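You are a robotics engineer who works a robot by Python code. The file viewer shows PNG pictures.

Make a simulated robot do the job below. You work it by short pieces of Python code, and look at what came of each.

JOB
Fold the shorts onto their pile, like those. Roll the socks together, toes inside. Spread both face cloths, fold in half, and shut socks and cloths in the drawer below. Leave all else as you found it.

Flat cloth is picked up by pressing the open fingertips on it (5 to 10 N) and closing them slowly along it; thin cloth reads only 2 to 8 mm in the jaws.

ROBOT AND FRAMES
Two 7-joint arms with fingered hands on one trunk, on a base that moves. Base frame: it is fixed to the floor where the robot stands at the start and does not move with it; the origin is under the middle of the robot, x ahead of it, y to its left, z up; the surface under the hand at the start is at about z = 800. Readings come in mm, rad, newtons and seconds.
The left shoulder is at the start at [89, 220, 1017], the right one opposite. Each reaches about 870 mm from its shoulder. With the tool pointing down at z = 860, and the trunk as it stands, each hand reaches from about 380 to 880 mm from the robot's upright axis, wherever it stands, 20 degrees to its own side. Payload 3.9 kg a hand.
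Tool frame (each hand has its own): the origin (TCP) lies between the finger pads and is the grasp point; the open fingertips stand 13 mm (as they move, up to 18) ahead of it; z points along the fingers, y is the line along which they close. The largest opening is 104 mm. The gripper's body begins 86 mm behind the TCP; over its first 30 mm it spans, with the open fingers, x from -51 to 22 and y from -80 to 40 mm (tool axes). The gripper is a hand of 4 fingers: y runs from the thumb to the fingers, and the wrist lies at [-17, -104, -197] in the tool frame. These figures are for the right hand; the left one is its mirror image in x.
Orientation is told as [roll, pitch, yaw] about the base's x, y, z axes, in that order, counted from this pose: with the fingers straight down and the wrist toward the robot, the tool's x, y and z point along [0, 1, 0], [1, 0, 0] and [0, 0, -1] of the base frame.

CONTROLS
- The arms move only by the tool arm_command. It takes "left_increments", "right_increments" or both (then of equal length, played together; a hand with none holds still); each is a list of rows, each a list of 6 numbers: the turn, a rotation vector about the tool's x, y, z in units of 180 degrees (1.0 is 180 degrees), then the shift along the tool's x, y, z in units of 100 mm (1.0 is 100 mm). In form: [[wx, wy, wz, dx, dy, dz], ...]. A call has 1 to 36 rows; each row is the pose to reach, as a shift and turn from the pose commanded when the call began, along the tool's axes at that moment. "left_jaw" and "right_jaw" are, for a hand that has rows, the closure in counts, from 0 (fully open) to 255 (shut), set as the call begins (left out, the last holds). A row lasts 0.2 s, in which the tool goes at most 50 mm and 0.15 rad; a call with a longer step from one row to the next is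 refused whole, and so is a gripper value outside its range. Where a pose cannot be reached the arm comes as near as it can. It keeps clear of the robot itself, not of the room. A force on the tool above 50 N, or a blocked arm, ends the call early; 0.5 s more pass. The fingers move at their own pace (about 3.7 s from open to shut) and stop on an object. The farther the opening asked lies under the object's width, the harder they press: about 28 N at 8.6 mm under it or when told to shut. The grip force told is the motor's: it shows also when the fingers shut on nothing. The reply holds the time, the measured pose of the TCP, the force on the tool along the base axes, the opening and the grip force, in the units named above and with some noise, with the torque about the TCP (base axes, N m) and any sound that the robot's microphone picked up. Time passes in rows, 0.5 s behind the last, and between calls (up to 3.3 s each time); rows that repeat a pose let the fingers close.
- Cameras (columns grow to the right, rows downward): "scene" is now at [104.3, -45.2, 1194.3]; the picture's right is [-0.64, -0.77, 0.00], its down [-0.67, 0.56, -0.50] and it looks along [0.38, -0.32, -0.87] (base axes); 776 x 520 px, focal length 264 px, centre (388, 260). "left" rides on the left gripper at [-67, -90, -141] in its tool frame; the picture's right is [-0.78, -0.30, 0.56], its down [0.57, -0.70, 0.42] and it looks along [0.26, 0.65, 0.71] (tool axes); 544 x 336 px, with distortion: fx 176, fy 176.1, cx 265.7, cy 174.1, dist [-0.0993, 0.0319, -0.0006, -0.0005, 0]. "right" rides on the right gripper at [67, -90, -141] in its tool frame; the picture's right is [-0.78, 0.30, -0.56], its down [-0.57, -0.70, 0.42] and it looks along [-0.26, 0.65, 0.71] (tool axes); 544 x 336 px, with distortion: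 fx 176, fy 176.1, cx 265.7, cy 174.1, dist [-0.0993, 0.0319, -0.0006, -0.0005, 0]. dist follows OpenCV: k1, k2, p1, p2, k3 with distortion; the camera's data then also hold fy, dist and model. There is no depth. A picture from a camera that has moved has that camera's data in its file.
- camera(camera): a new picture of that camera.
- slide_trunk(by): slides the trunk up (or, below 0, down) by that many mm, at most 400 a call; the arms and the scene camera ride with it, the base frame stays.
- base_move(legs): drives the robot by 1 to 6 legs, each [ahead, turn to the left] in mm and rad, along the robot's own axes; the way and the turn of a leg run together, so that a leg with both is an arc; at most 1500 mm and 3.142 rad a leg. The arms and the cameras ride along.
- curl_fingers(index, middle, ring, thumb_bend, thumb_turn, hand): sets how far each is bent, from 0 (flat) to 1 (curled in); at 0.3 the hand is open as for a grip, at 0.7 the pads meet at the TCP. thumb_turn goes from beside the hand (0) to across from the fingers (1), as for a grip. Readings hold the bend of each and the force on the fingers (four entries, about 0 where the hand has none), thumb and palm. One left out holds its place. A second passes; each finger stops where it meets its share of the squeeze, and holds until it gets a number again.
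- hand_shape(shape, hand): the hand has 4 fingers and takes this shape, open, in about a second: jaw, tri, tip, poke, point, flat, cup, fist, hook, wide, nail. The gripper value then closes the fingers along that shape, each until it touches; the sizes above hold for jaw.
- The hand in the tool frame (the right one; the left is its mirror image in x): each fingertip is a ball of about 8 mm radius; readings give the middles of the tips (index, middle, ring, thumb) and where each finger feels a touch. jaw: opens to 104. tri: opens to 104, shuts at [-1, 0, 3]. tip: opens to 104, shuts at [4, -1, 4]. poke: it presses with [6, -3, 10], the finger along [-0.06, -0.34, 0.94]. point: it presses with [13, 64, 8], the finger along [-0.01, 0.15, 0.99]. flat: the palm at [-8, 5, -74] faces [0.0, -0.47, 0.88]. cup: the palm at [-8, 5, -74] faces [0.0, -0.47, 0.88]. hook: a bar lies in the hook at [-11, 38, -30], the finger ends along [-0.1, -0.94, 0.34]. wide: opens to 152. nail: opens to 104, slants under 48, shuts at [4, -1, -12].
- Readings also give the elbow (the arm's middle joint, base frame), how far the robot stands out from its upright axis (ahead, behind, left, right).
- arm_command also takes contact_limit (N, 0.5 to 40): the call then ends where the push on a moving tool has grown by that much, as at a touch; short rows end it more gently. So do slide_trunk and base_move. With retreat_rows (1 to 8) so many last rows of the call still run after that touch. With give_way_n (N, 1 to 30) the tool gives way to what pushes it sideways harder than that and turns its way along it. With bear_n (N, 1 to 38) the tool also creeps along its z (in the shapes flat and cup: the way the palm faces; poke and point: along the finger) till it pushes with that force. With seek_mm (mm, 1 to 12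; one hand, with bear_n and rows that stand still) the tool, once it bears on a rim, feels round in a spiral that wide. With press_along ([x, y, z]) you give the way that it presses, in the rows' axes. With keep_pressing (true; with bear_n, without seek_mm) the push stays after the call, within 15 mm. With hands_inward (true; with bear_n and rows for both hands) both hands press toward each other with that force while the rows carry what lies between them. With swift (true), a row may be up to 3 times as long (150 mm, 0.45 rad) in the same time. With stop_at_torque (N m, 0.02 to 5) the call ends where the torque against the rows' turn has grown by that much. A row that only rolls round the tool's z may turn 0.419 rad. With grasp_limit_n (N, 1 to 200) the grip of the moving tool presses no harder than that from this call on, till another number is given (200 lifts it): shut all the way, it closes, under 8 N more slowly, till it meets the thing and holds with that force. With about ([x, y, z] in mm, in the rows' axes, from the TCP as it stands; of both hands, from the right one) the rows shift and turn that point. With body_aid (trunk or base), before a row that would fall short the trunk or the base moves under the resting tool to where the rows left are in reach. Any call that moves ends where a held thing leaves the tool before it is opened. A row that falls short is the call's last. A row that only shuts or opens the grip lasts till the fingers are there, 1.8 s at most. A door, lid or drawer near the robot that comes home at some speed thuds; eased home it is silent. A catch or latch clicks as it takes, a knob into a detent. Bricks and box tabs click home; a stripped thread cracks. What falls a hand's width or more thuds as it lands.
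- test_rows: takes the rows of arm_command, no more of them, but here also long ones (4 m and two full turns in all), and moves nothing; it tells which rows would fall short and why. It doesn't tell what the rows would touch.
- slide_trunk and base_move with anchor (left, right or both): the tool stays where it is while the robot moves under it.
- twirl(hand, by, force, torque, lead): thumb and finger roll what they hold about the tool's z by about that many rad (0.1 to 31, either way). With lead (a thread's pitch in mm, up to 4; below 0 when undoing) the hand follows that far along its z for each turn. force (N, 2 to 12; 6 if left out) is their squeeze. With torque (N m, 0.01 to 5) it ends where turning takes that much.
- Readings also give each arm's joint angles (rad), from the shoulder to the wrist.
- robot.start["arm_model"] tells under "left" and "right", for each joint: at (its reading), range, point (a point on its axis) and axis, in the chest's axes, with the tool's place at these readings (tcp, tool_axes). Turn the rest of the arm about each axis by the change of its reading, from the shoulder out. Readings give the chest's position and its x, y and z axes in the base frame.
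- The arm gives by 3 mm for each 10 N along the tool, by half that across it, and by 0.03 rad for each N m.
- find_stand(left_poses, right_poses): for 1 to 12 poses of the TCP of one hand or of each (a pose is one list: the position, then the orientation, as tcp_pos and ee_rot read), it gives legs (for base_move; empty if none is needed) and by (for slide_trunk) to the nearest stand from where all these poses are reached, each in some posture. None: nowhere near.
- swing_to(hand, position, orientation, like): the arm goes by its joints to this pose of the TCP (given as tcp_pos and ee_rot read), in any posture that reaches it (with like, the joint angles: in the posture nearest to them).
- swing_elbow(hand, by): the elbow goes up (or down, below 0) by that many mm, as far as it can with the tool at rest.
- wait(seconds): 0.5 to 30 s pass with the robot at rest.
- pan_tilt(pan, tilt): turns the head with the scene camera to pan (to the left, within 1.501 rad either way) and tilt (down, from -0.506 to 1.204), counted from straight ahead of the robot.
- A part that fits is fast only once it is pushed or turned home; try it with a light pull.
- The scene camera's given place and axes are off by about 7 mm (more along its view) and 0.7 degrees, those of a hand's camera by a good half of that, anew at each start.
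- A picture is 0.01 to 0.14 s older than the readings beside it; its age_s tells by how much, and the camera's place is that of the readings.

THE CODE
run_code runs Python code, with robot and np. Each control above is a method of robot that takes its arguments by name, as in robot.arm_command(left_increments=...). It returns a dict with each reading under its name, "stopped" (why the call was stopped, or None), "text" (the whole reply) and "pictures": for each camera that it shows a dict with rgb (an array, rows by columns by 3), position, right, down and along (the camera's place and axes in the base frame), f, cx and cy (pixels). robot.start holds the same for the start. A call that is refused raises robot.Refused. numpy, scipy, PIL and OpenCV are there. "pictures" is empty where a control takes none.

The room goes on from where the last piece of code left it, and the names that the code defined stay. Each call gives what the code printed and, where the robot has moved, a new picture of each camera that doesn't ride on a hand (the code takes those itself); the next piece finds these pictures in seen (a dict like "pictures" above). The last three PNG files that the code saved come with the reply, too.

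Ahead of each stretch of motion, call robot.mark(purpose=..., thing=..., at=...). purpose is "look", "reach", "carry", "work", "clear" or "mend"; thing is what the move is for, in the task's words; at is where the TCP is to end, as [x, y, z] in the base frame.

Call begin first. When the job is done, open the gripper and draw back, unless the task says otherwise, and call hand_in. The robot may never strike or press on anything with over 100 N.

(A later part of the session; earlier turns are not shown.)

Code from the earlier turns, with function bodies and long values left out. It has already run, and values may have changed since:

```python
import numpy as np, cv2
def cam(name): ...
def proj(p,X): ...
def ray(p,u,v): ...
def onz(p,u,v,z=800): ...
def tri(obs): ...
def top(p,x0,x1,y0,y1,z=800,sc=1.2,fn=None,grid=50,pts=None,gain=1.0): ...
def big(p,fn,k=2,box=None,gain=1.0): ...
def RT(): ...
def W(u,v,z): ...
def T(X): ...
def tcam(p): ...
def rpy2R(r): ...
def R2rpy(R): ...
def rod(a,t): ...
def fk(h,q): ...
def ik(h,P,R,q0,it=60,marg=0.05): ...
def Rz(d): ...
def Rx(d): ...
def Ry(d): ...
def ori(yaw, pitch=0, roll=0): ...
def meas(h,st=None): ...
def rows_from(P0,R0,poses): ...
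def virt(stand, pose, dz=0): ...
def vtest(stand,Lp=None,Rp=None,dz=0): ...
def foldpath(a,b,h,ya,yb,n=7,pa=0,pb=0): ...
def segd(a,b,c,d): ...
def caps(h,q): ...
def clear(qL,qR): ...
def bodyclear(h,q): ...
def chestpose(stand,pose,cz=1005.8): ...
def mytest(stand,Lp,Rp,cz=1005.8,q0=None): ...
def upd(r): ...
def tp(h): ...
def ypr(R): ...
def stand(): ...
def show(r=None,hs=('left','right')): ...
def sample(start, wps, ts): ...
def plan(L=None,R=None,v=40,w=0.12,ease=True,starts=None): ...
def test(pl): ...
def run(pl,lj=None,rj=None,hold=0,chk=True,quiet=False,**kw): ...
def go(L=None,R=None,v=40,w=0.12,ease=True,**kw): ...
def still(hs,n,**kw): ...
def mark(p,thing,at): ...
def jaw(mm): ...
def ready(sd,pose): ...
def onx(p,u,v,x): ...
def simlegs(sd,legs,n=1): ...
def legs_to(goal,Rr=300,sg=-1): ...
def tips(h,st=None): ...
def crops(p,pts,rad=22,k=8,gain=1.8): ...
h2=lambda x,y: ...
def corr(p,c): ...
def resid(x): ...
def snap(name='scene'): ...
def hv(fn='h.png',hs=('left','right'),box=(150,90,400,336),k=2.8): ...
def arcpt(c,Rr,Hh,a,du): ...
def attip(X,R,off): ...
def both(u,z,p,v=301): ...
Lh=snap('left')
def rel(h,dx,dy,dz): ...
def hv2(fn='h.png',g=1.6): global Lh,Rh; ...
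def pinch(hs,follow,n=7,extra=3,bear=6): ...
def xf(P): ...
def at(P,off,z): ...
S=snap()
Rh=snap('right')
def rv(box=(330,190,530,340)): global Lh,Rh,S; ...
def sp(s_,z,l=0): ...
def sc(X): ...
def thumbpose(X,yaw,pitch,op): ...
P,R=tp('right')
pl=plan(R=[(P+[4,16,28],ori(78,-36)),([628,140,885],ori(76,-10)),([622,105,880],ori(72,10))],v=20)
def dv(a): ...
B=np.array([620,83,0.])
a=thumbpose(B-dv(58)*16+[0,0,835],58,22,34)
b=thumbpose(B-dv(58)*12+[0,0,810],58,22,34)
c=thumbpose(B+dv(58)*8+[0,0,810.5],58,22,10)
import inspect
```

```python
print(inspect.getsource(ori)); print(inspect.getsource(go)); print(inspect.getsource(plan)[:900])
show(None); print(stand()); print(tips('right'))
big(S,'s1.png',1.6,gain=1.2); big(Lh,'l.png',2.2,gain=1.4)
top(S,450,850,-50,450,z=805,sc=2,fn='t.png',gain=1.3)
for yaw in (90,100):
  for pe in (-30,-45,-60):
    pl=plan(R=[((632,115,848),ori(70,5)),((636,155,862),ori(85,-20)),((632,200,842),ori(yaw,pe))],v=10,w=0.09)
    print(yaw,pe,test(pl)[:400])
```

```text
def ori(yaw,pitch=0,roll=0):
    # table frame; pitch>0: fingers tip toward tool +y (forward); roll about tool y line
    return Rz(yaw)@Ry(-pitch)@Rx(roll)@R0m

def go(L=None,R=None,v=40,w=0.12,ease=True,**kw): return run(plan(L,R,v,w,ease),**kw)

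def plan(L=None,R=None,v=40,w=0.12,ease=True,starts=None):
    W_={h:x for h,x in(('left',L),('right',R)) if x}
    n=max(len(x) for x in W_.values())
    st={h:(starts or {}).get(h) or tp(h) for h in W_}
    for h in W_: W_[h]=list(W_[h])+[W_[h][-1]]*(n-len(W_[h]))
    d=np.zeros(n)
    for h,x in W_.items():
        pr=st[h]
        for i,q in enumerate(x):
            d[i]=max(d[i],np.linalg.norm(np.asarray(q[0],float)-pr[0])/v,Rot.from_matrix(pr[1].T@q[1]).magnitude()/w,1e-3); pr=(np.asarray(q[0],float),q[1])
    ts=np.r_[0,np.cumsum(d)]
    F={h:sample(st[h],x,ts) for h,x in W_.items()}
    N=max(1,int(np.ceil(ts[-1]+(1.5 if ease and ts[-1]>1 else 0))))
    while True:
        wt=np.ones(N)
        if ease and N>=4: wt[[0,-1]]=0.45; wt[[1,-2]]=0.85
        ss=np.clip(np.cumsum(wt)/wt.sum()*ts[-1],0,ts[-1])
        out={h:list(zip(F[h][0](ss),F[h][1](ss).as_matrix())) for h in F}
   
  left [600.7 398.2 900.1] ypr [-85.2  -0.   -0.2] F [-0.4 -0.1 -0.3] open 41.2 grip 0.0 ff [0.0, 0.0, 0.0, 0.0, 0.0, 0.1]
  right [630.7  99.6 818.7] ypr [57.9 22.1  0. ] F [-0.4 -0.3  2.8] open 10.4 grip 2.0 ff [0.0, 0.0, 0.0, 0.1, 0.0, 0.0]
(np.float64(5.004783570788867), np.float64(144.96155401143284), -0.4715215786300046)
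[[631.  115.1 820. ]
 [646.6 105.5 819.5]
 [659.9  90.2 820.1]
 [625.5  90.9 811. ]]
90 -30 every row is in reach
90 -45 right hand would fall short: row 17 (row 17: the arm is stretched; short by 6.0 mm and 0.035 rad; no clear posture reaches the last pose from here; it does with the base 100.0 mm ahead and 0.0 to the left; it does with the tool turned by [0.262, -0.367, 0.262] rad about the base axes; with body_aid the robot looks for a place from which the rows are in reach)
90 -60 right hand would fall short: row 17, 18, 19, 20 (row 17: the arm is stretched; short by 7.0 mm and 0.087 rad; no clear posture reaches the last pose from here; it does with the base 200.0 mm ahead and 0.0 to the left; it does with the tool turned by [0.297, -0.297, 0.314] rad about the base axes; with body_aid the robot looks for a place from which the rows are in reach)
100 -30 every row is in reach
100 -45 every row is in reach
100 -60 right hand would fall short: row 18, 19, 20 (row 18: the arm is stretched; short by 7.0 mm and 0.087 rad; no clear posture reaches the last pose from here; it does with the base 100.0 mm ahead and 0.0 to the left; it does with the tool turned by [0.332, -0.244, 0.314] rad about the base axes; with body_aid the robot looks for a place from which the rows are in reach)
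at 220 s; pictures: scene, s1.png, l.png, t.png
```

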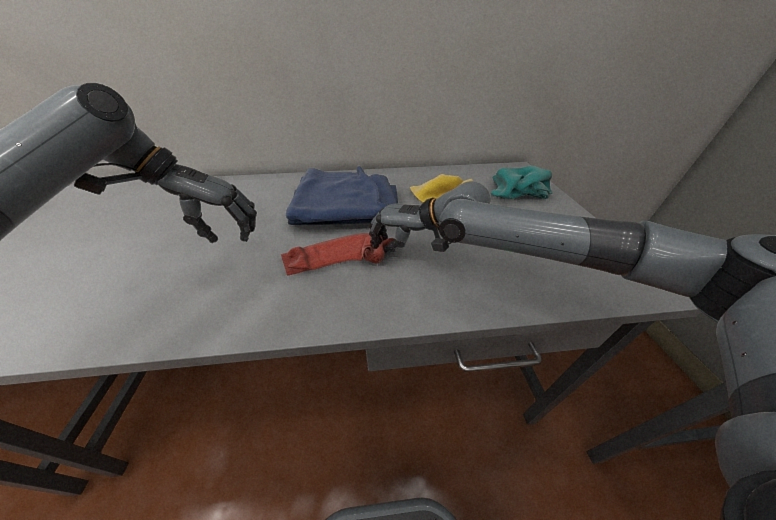

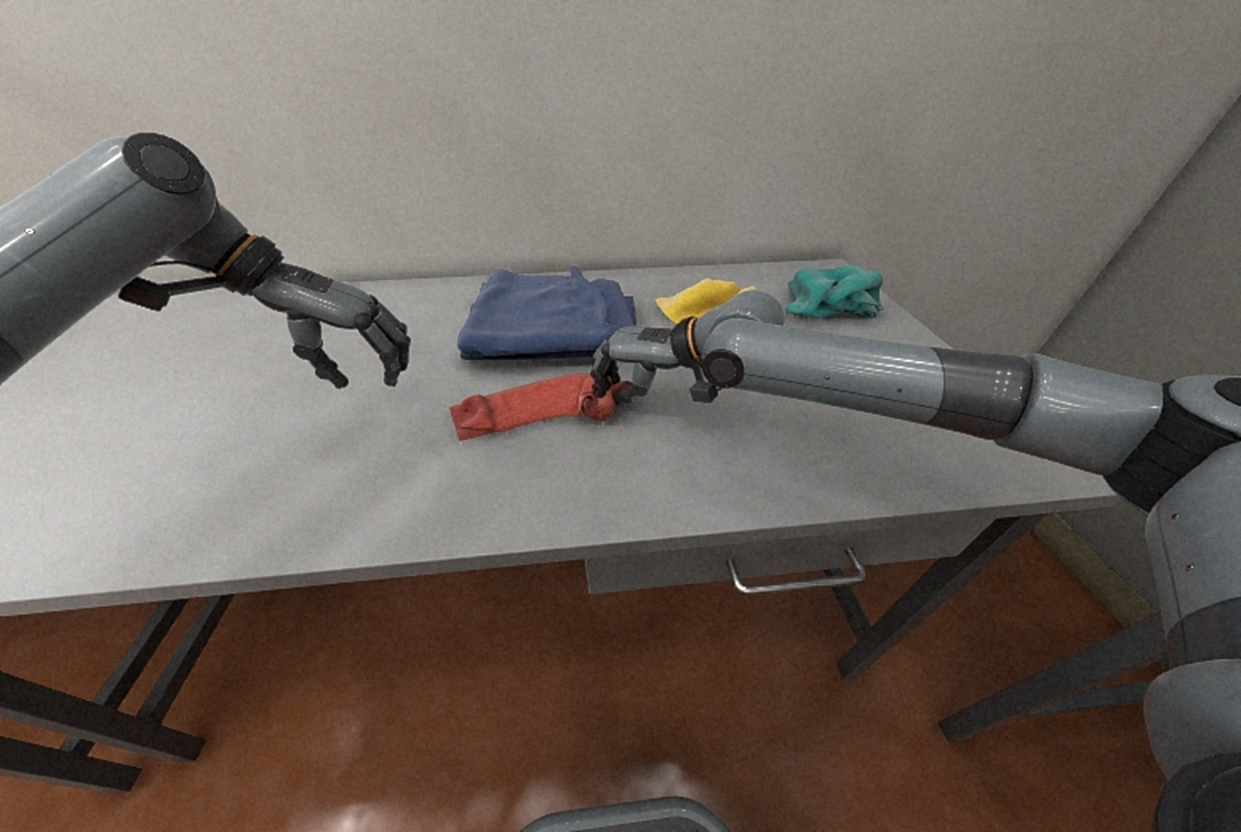

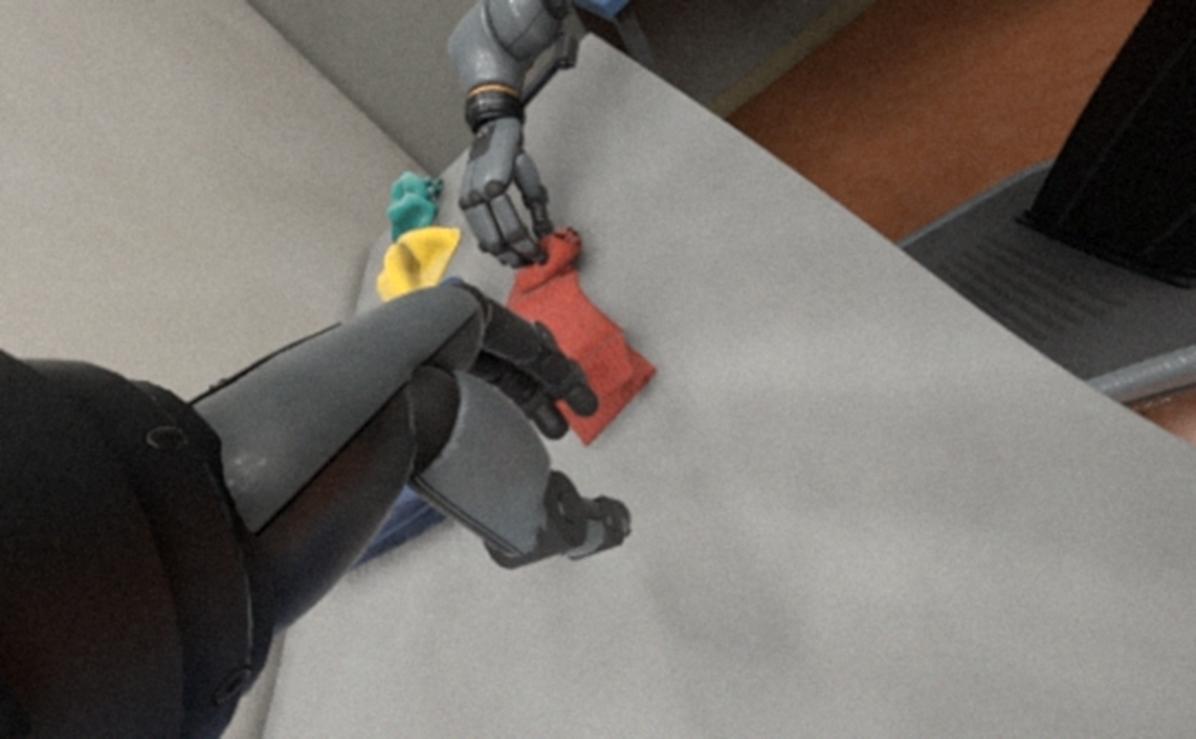

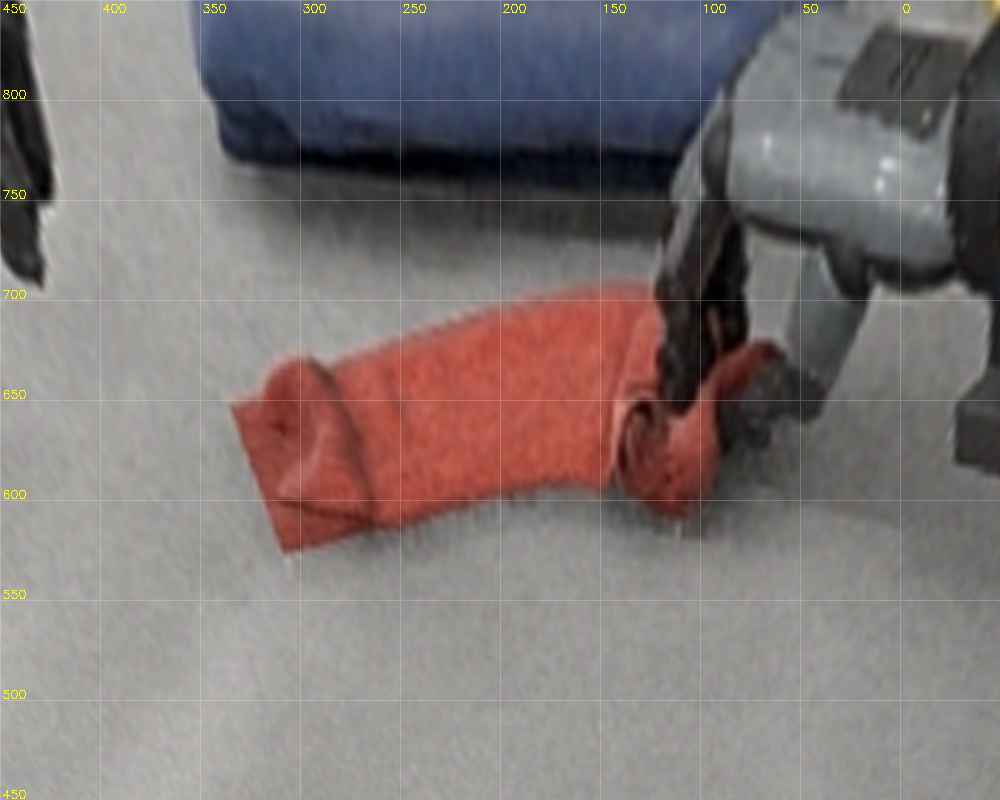

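```python
mark('work','roll the socks together',(641,190,848))
r=go(R=[((634,112,841),ori(66,5)),((640,145,855),ori(80,-18)),((641,185,850),ori(96,-38))],v=9,w=0.09)
rv((270,190,470,340))
```

```text
t 224.3 stopped: None | right joints allow a turn about the tool's z of: [2.269, 0.0]
  right [640.9 185.7 848.7] ypr [ 96.1 -38.1   0.1] F [ 1.5 -1.4  0. ] open 8.7 grip 0.2 ff [0.1, 0.0, 0.0, 0.0, 0.1, 0.0]
at 224 s; pictures: scene, s0.png, r.png
```

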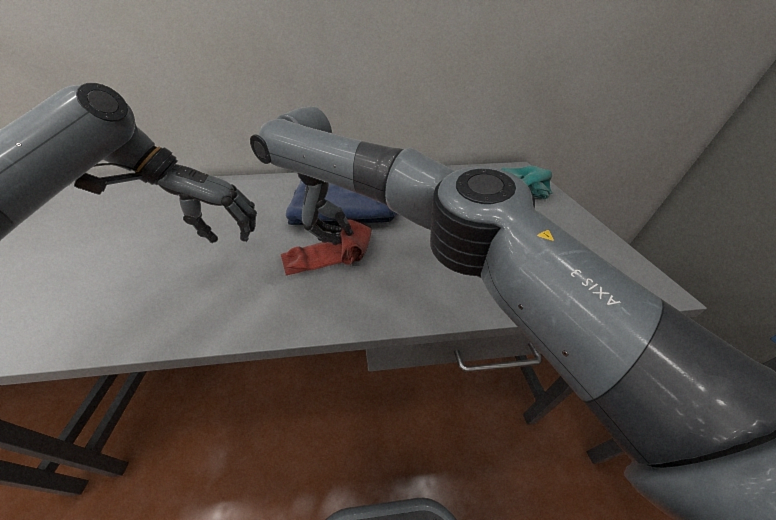

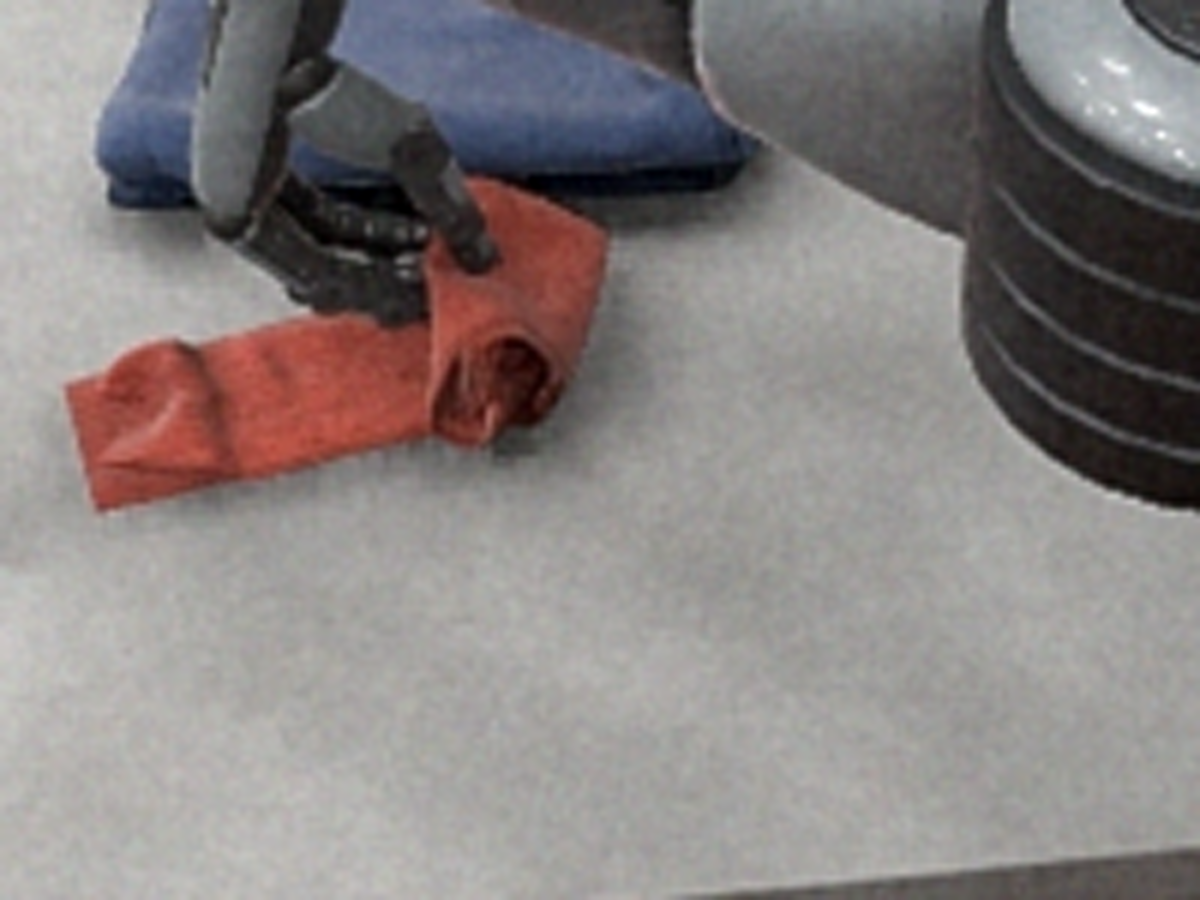

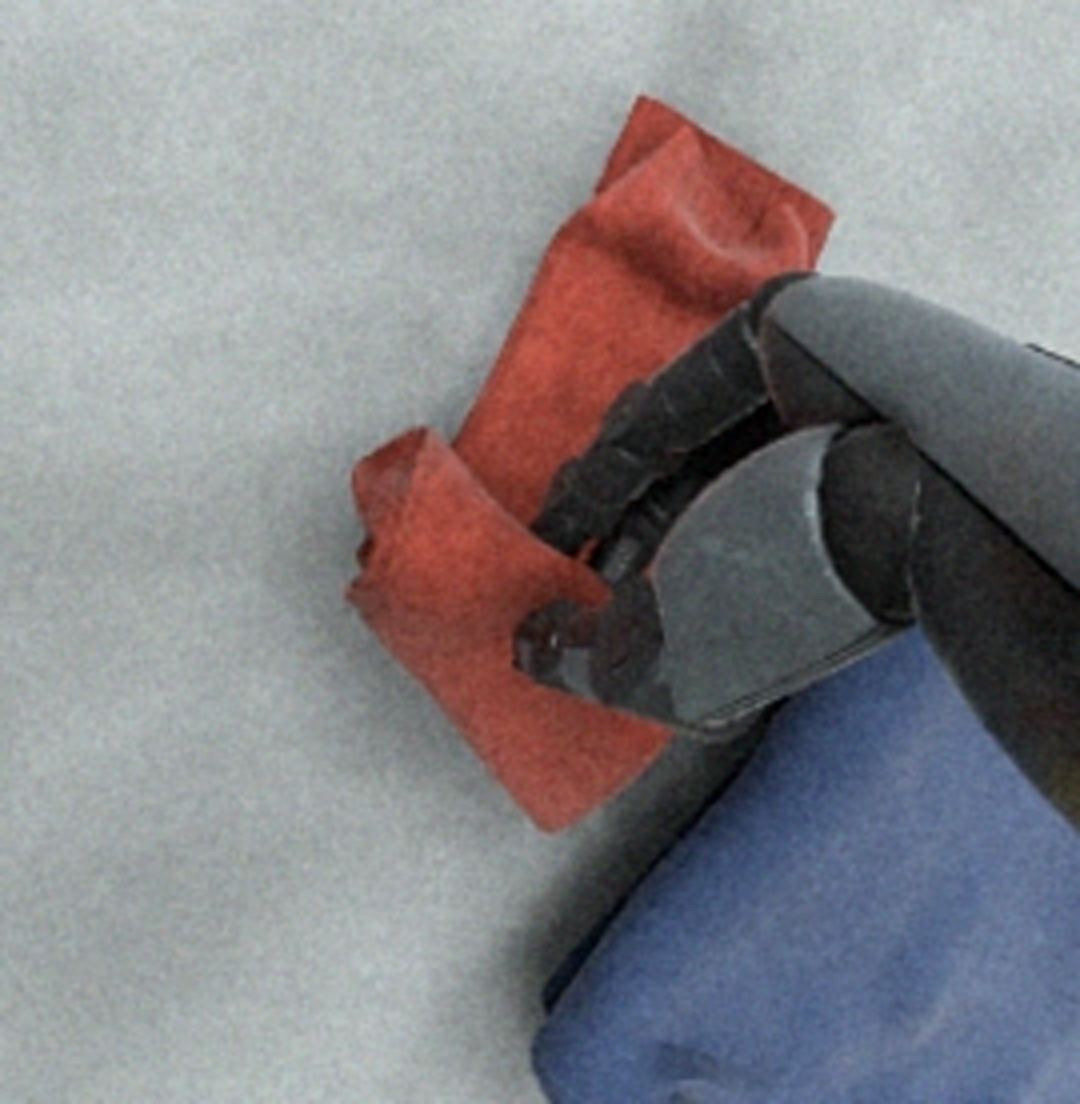

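```python
big(Lh,'l.png',6,box=(190,70,340,220),gain=1.6)
top(S,450,850,-50,450,z=805,sc=2,fn='t.png',gain=1.3)
for yaw,pe in ((96,-38),(100,-45),(92,-42),(100,-40)):
    pl=plan(R=[((640,208,836),ori(yaw,pe))],v=8,w=0.09)
    print(yaw,pe,test(pl)[:400])
print(tips('right'))
```

```text
96 -38 every row is in reach
100 -45 right hand would fall short: row 3, 4, 5 (row 3: the arm is stretched; short by 3.0 mm and 0.017 rad; no clear posture reaches the last pose from here; it does with the base 100.0 mm ahead and 0.0 to the left; it does with the tool turned by [0.314, -0.314, 0.262] rad about the base axes; with body_aid the robot looks for a place from which the rows are in reach)
92 -42 right hand would fall short: row 3, 4, 5 (row 3: the arm is stretched; short by 5.0 mm and 0.017 rad; no clear posture reaches the last pose from here; it does with the base 100.0 mm ahead and 0.0 to the left; it does with the tool turned by [0.279, -0.367, 0.244] rad about the base axes; with body_aid the robot looks for a place from which the rows are in reach)
100 -40 every row is in reach
[[632.3 190.8 838.9]
 [650.9 194.2 838.3]
 [670.1 193.3 844. ]
 [642.8 172.6 855.3]]
at 224 s; pictures: scene, l.png, t.png
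```

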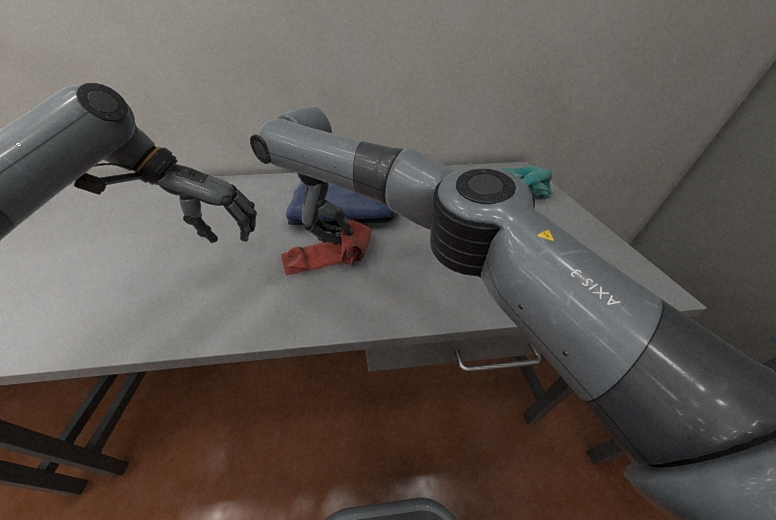

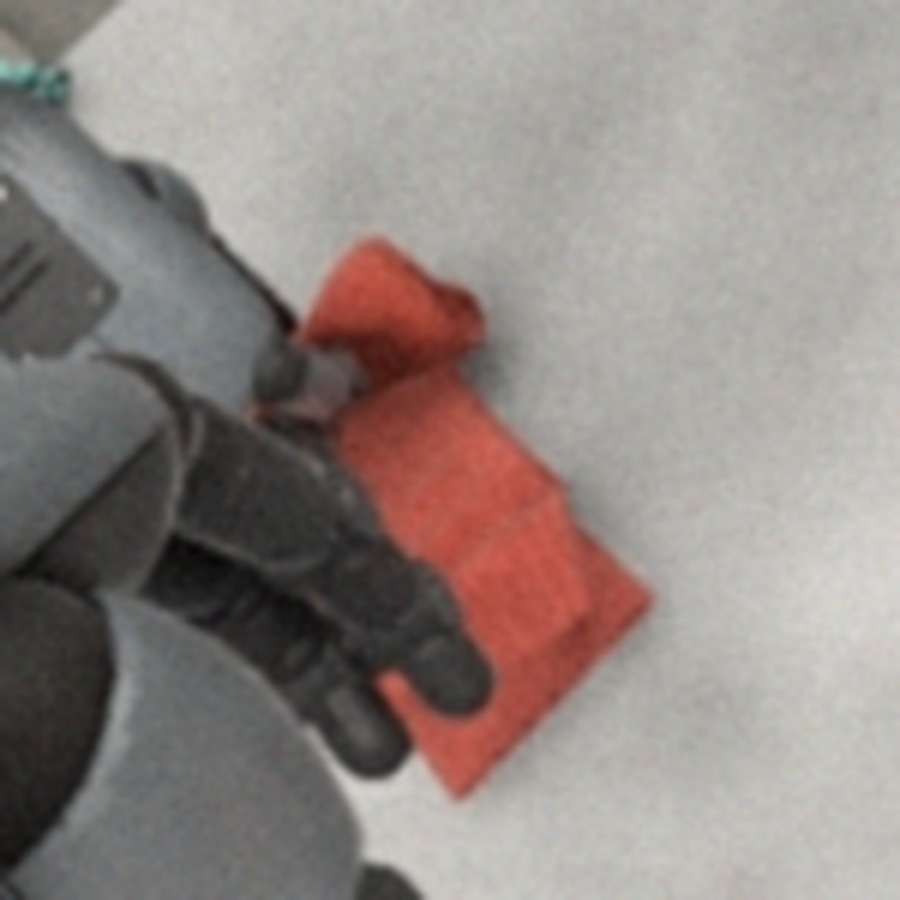

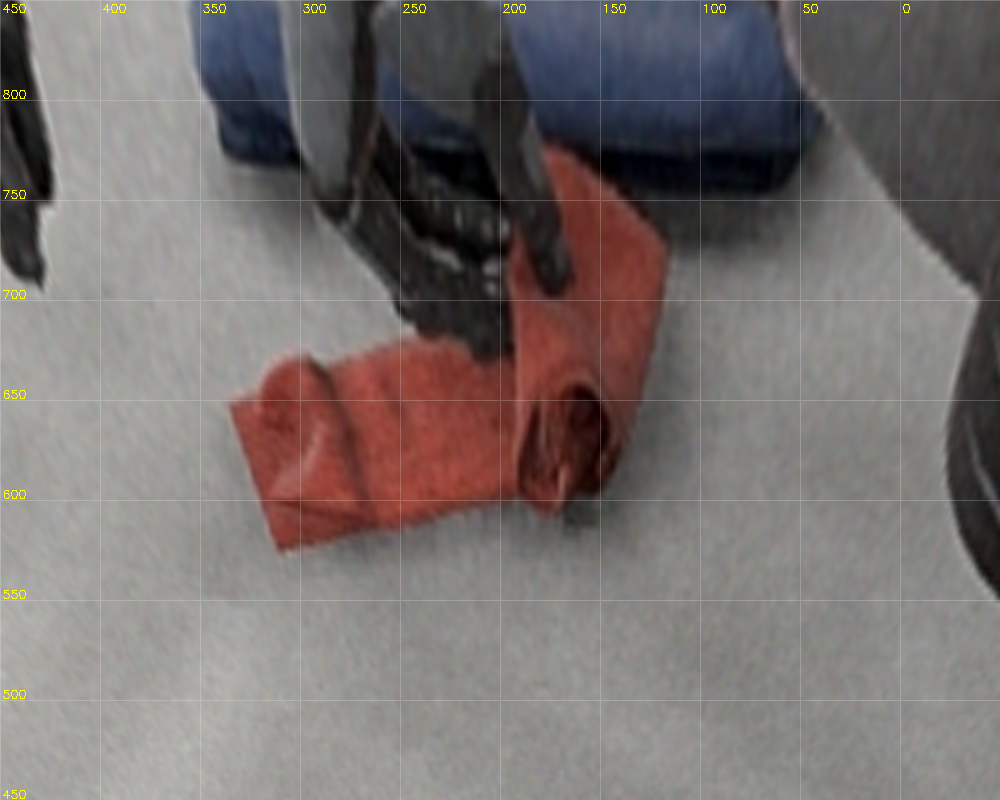

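```python
Re=ori(100,-40)
pl=plan(R=[((641,200,845),ori(98,-39)),((640,211,835),Re)],v=7,w=0.09)
print(test(pl))
P1=np.array((640,211,835.))
for d in [(0,35,22),(-8,35,25),(-8,30,40)]:
    pl2=plan(R=[(P1+d,ori(100,-32))],v=10,starts={'right':(P1,Re)})
    print(d,test({'right':pl['right']+pl2['right']})[:300])
r=run(pl)
rv((270,190,470,340))
```

```text
right hand would fall short: row 5, 6 (row 5: the arm is stretched; short by 7.0 mm and 0.017 rad; no clear posture reaches the last pose from here; it does with the base 100.0 mm ahead and 0.0 to the left; it does with the tool turned by [0.314, -0.349, 0.244] rad about the base axes; with body_aid the robot looks for a place from which the rows are in reach)
(0, 35, 22) right hand would fall short: row 5, 6, 7, 8, 9, 10, 11, 12 (row 5: the arm is stretched; short by 7.0 mm and 0.017 rad; no clear posture reaches the last pose from here; it does with the base 100.0 mm ahead and 0.0 to the left; it does with the tool turned by [0.314, -0.367, 0.192] rad about the bas
(-8, 35, 25) right hand would fall short: row 5, 6, 7, 8, 9, 10, 11, 12 (row 5: the arm is stretched; short by 7.0 mm and 0.017 rad; no clear posture reaches the last pose from here; it does with the base 100.0 mm ahead and 0.0 to the left; it does with the tool turned by [0.314, -0.367, 0.192] rad about the bas
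(-8, 30, 40) right hand would fall short: row 5, 6, 7, 8, 9, 10, 11, 12, 13 (row 5: the arm is stretched; short by 7.0 mm and 0.017 rad; the last pose is in reach with the trunk moved by 50.0 mm; with body_aid the robot looks for a place from which the rows are in reach)
Traceback (most recent call last):
  File "code82", line 8, in <module>
    r=run(pl)
  File "code8", line 60, in run
    if 'every row is in reach' not in t: raise RuntimeError(t)
                                         ^^^^^^^^^^^^^^^^^^^^^
RuntimeError: right hand would fall short: row 5, 6 (row 5: the arm is stretched; short by 7.0 mm and 0.017 rad; no clear posture reaches the last pose from here; it does with the base 100.0 mm ahead and 0.0 to the left; it does with the tool turned by [0.314, -0.349, 0.244] rad about the base axes; with body_aid the robot looks for a place from which the rows are in reach)
at 224 s; pictures: scene
```

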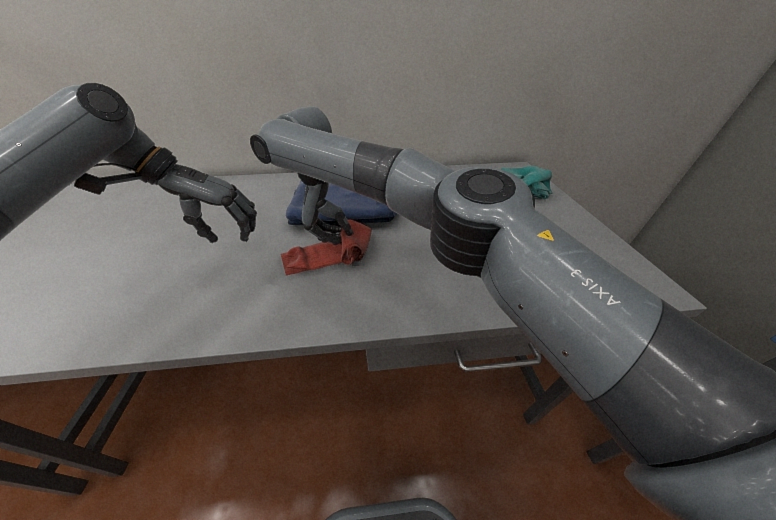

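```python
mark('work','roll the socks together',(640,211,835))
r=upd(robot.base_move(legs=[[120,0]],anchor='both'));show(r);print(stand())
Re=ori(100,-45)
pl=plan(R=[((641,200,845),ori(98,-42)),((640,211,835),Re)],v=7,w=0.09)
r=run(pl)
rv((270,220,470,370))
```

```text
t 227.4 stopped: None | 
  left [602.8 398.5 900.1] ypr [-85.1   0.1  -0.3] F [-0.1  0.1 -0.1] open 41.2 grip 0.0 ff [0.1, 0.0, 0.0, 0.0, 0.0, 0.1]
  right [642.9 185.5 848.7] ypr [ 96.2 -38.    0.4] F [ 1.5 -1.6 -0.3] open 8.7 grip 0.9 ff [0.0, 0.0, 0.0, 0.1, 0.0, 0.0]
(np.float64(125.6581818025147), np.float64(147.12430576246115), -0.6434089171692517)
t 228.8 stopped: None | right joints allow a turn about the tool's z of: [2.094, -0.698]
  right [639.9 211.3 835.4] ypr [ 99.8 -44.7  -0.1] F [ 1.8 -2.  -0.2] open 8.7 grip 0.2 ff [0.1, 0.0, 0.1, 0.0, 0.1, 0.1]
at 229 s; pictures: scene, s0.png, r.png
```

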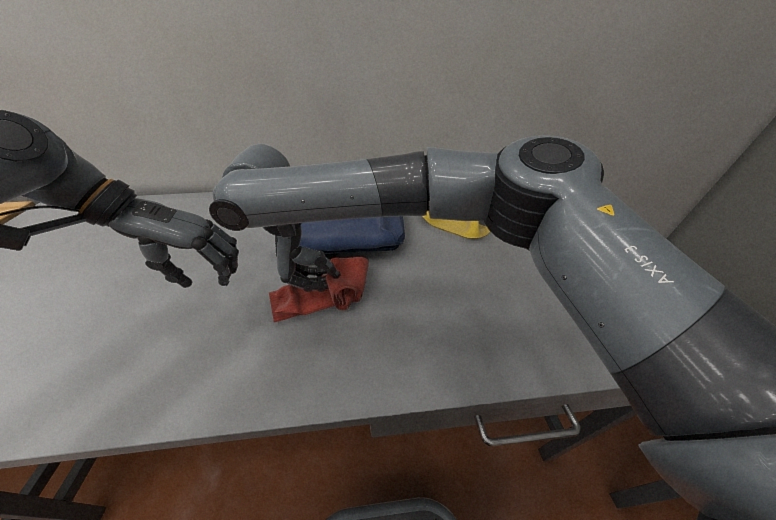

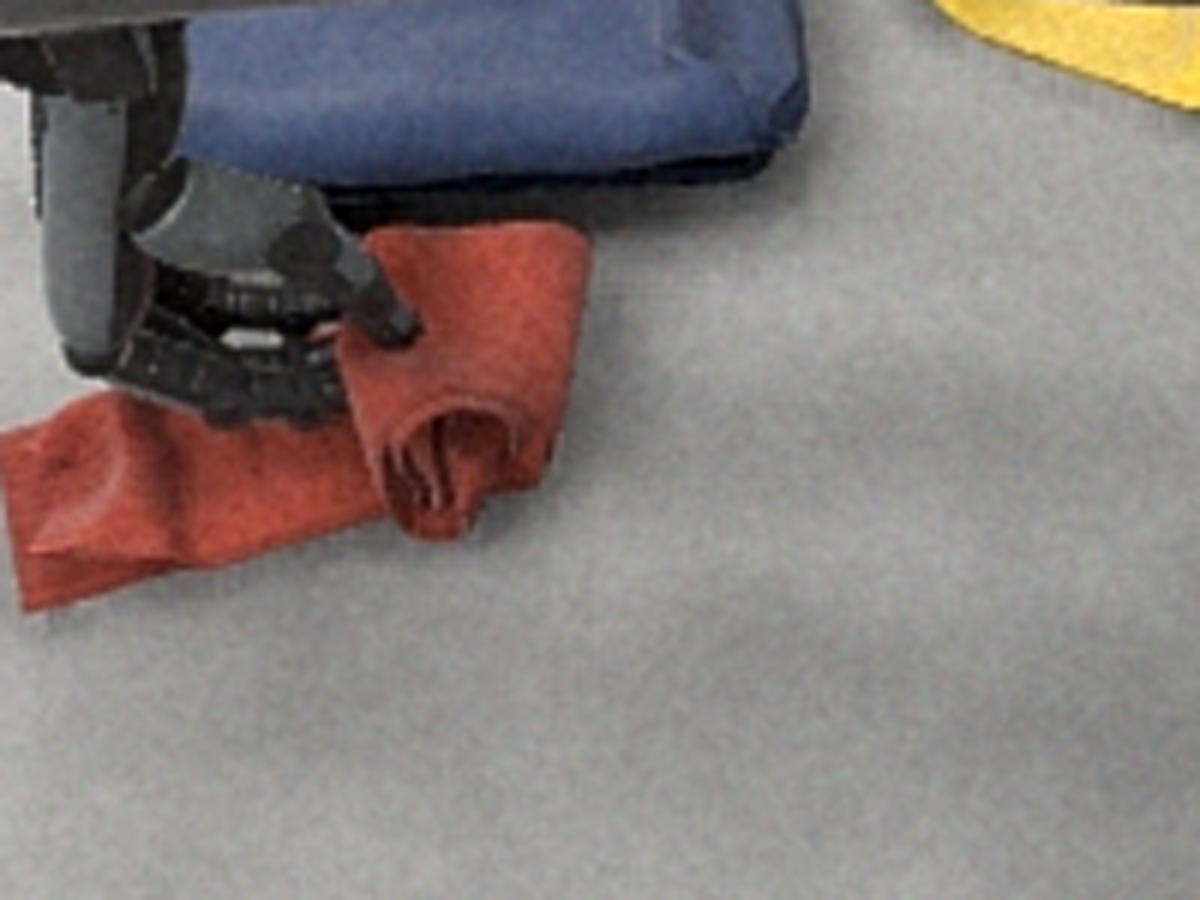

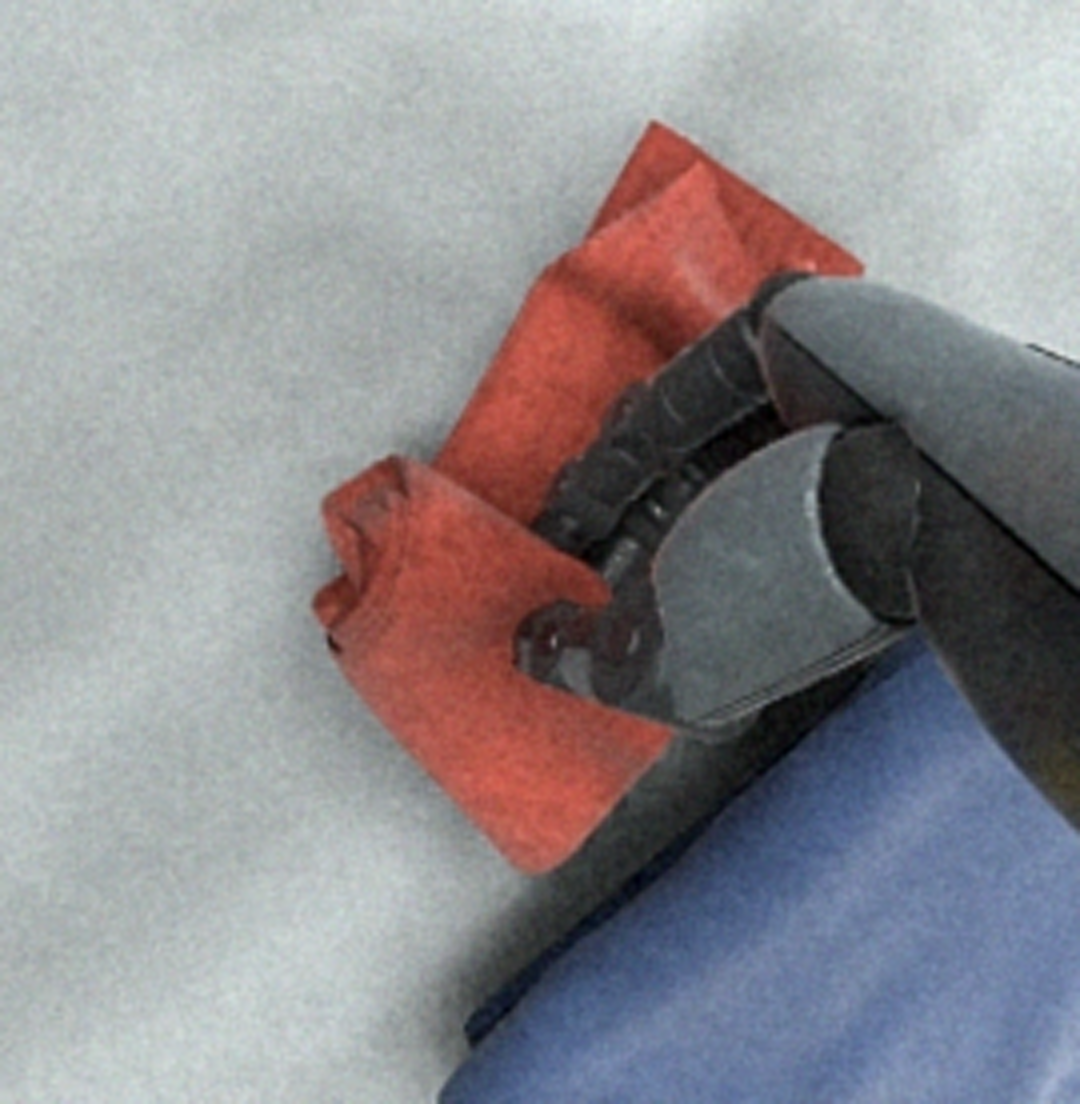

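```python
mark('clear','socks',(634,250,880))
L0=tp('left')
pl=plan(L=[((560,470,920),ori(-72)),((520,520,932),ori(-60)),((490,555,940),ori(-52))],
        R=[((639.5,213,836),ori(100,-45)),((635,246,846),ori(100,-42)),((634,250,885),ori(100,-25))],v=16,w=0.09)
print(len(pl['right']),test(pl))
r=run(pl,rj=jaw(24))
rv((270,220,470,370))
top(S,450,850,-50,450,z=805,sc=2,fn='t.png',gain=1.3)
```

```text
15 every row is in reach
t 232.3 stopped: None | left joints allow a turn about the tool's z of: [1.571, -0.349] right joints allow a turn about the tool's z of: [2.443, -0.873]
  left [489.9 554.7 939.9] ypr [-51.9   0.3  -0. ] F [-0.2 -0.4 -0.1] open 41.2 grip 0.0 ff [0.0, 0.0, 0.0, 0.0, 0.0, 0.0]
  right [633.2 249.6 884.6] ypr [100.  -25.2   0. ] F [ 1.1 -1.3  0. ] open 22.9 grip 0.1 ff [0.0, 0.0, 0.0, 0.0, 0.1, 0.1]
at 232 s; pictures: scene, s0.png, r.png, t.png
```

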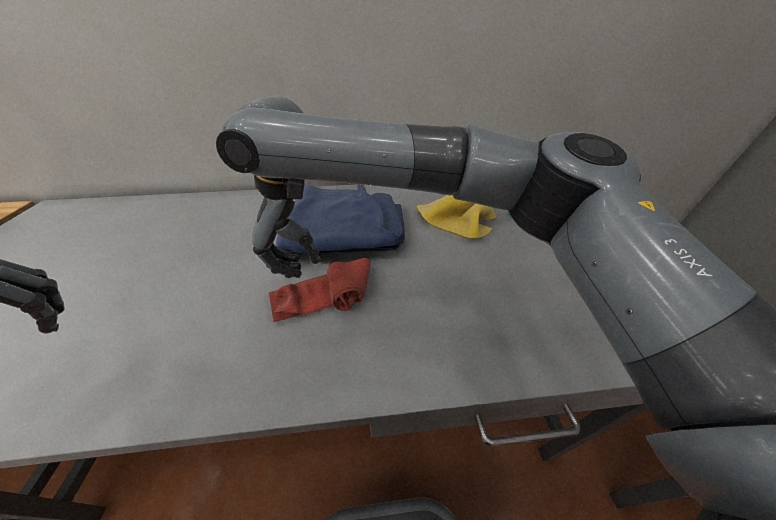

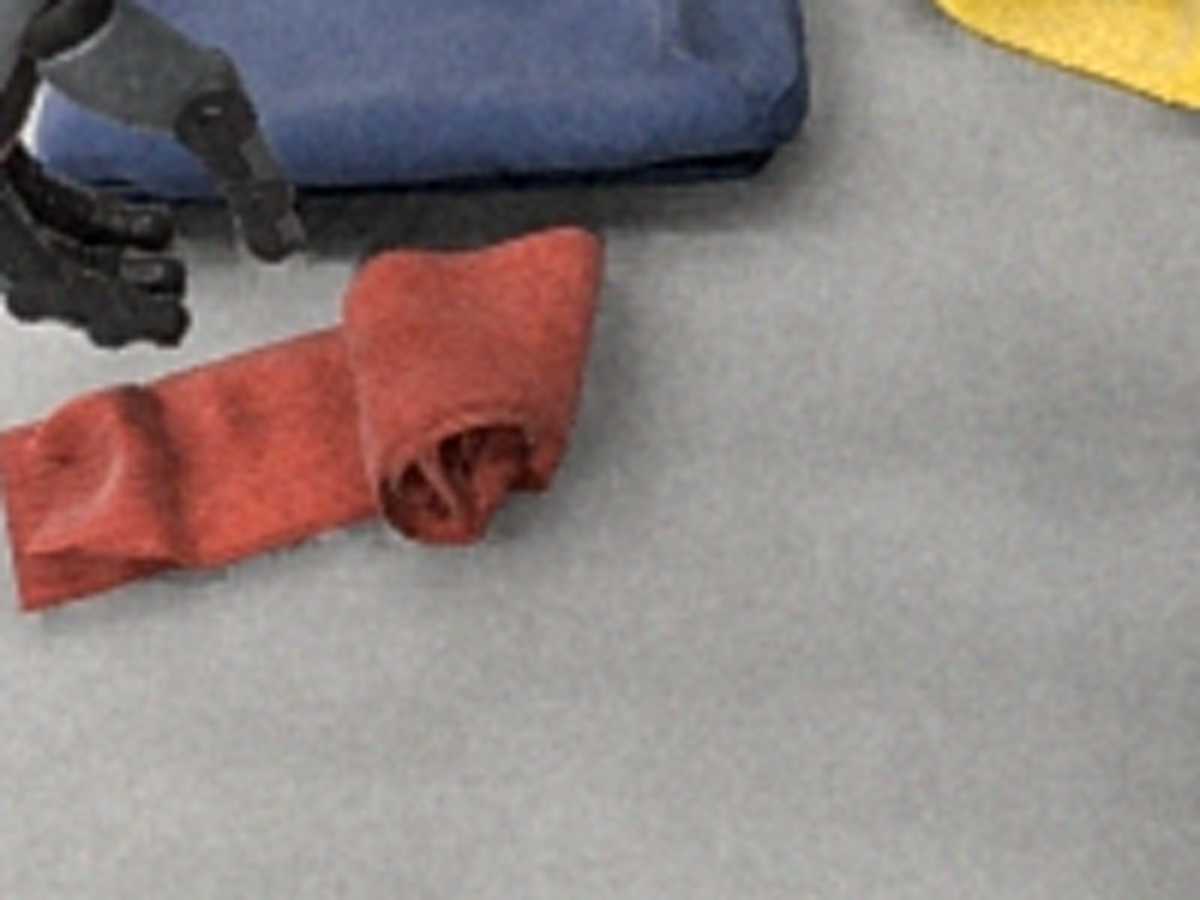

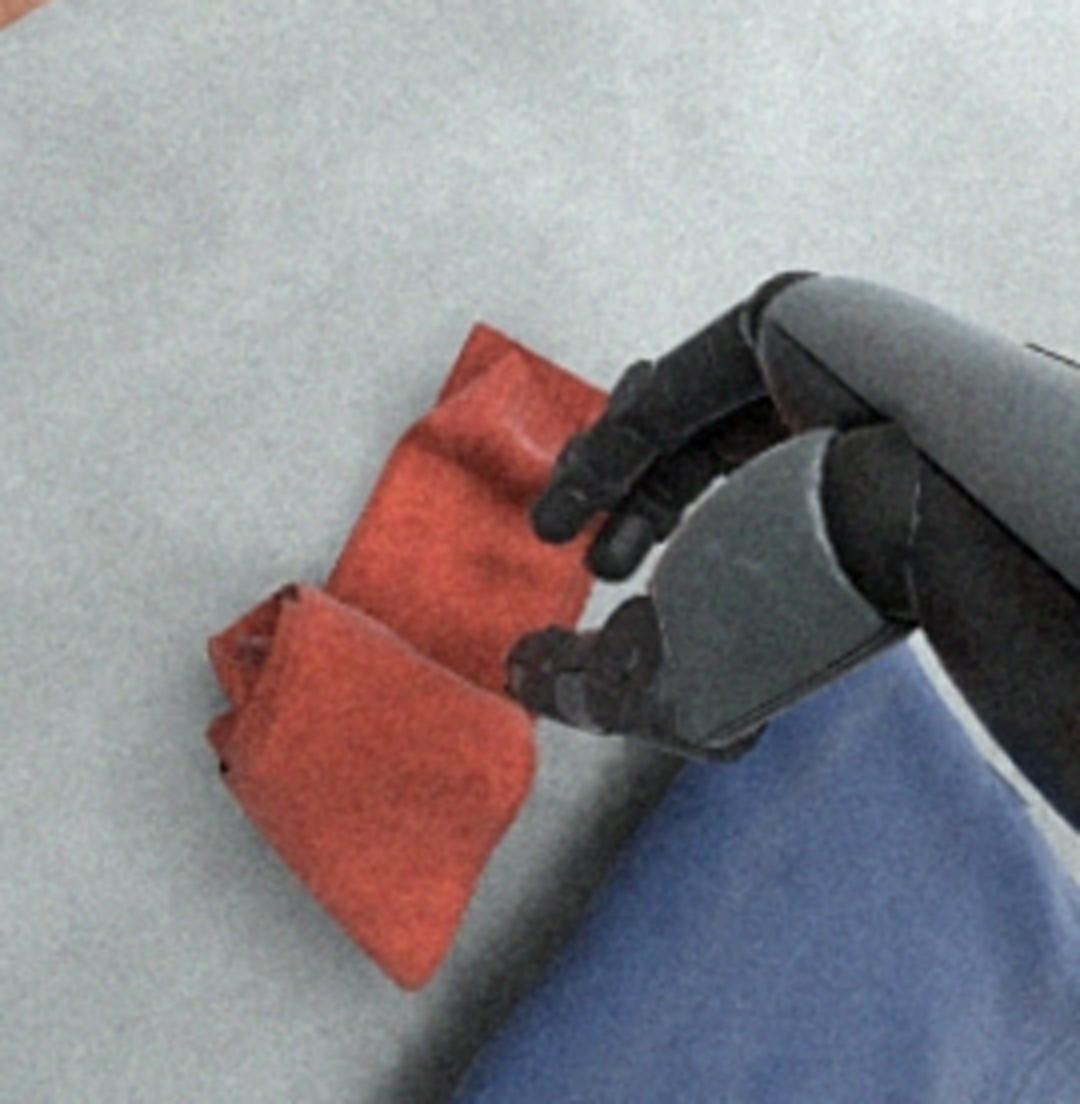

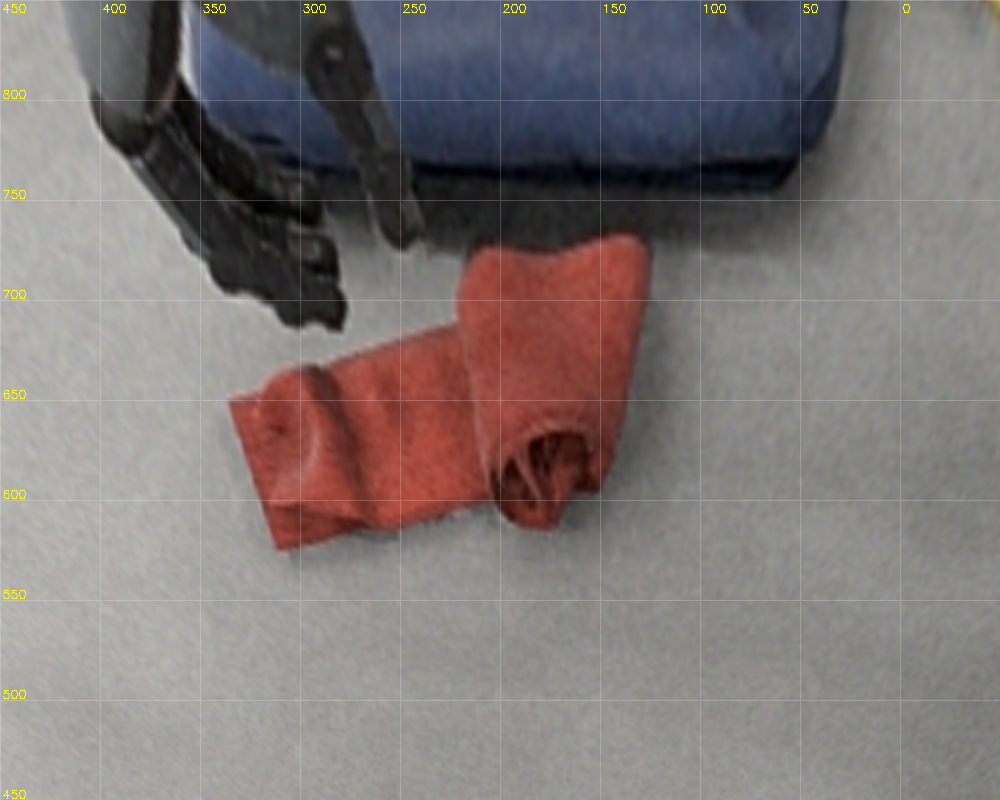

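```python
G=thumbpose((641,128,811),80,24,42);print(G[0])
mark('reach','sock roll',G[0])
r=go(R=[((638,195,890),ori(92,-5)),(G[0]+[0,-3,45],ori(83,18)),(G[0]+[0,-2,15],G[1]),G],v=18,w=0.11,rj=jaw(42))
print(tips('right'))
rv((270,220,470,370))
```

```text
[645.5 153.5 825.3]
t 235.1 stopped: None | right joints allow a turn about the tool's z of: [0.175, -2.967]
  right [645.7 154.2 825.2] ypr [80.  23.8  0.2] F [-0.1  0.9  0.5] open 41.5 grip 0.0 ff [0.0, 0.1, 0.1, 0.0, 0.0, 0.1]
[[641.8 183.8 833. ]
 [661.2 179.  833.1]
 [681.4 175.1 837. ]
 [640.8 128.3 810.1]]
at 235 s; pictures: scene, s0.png, r.png
```

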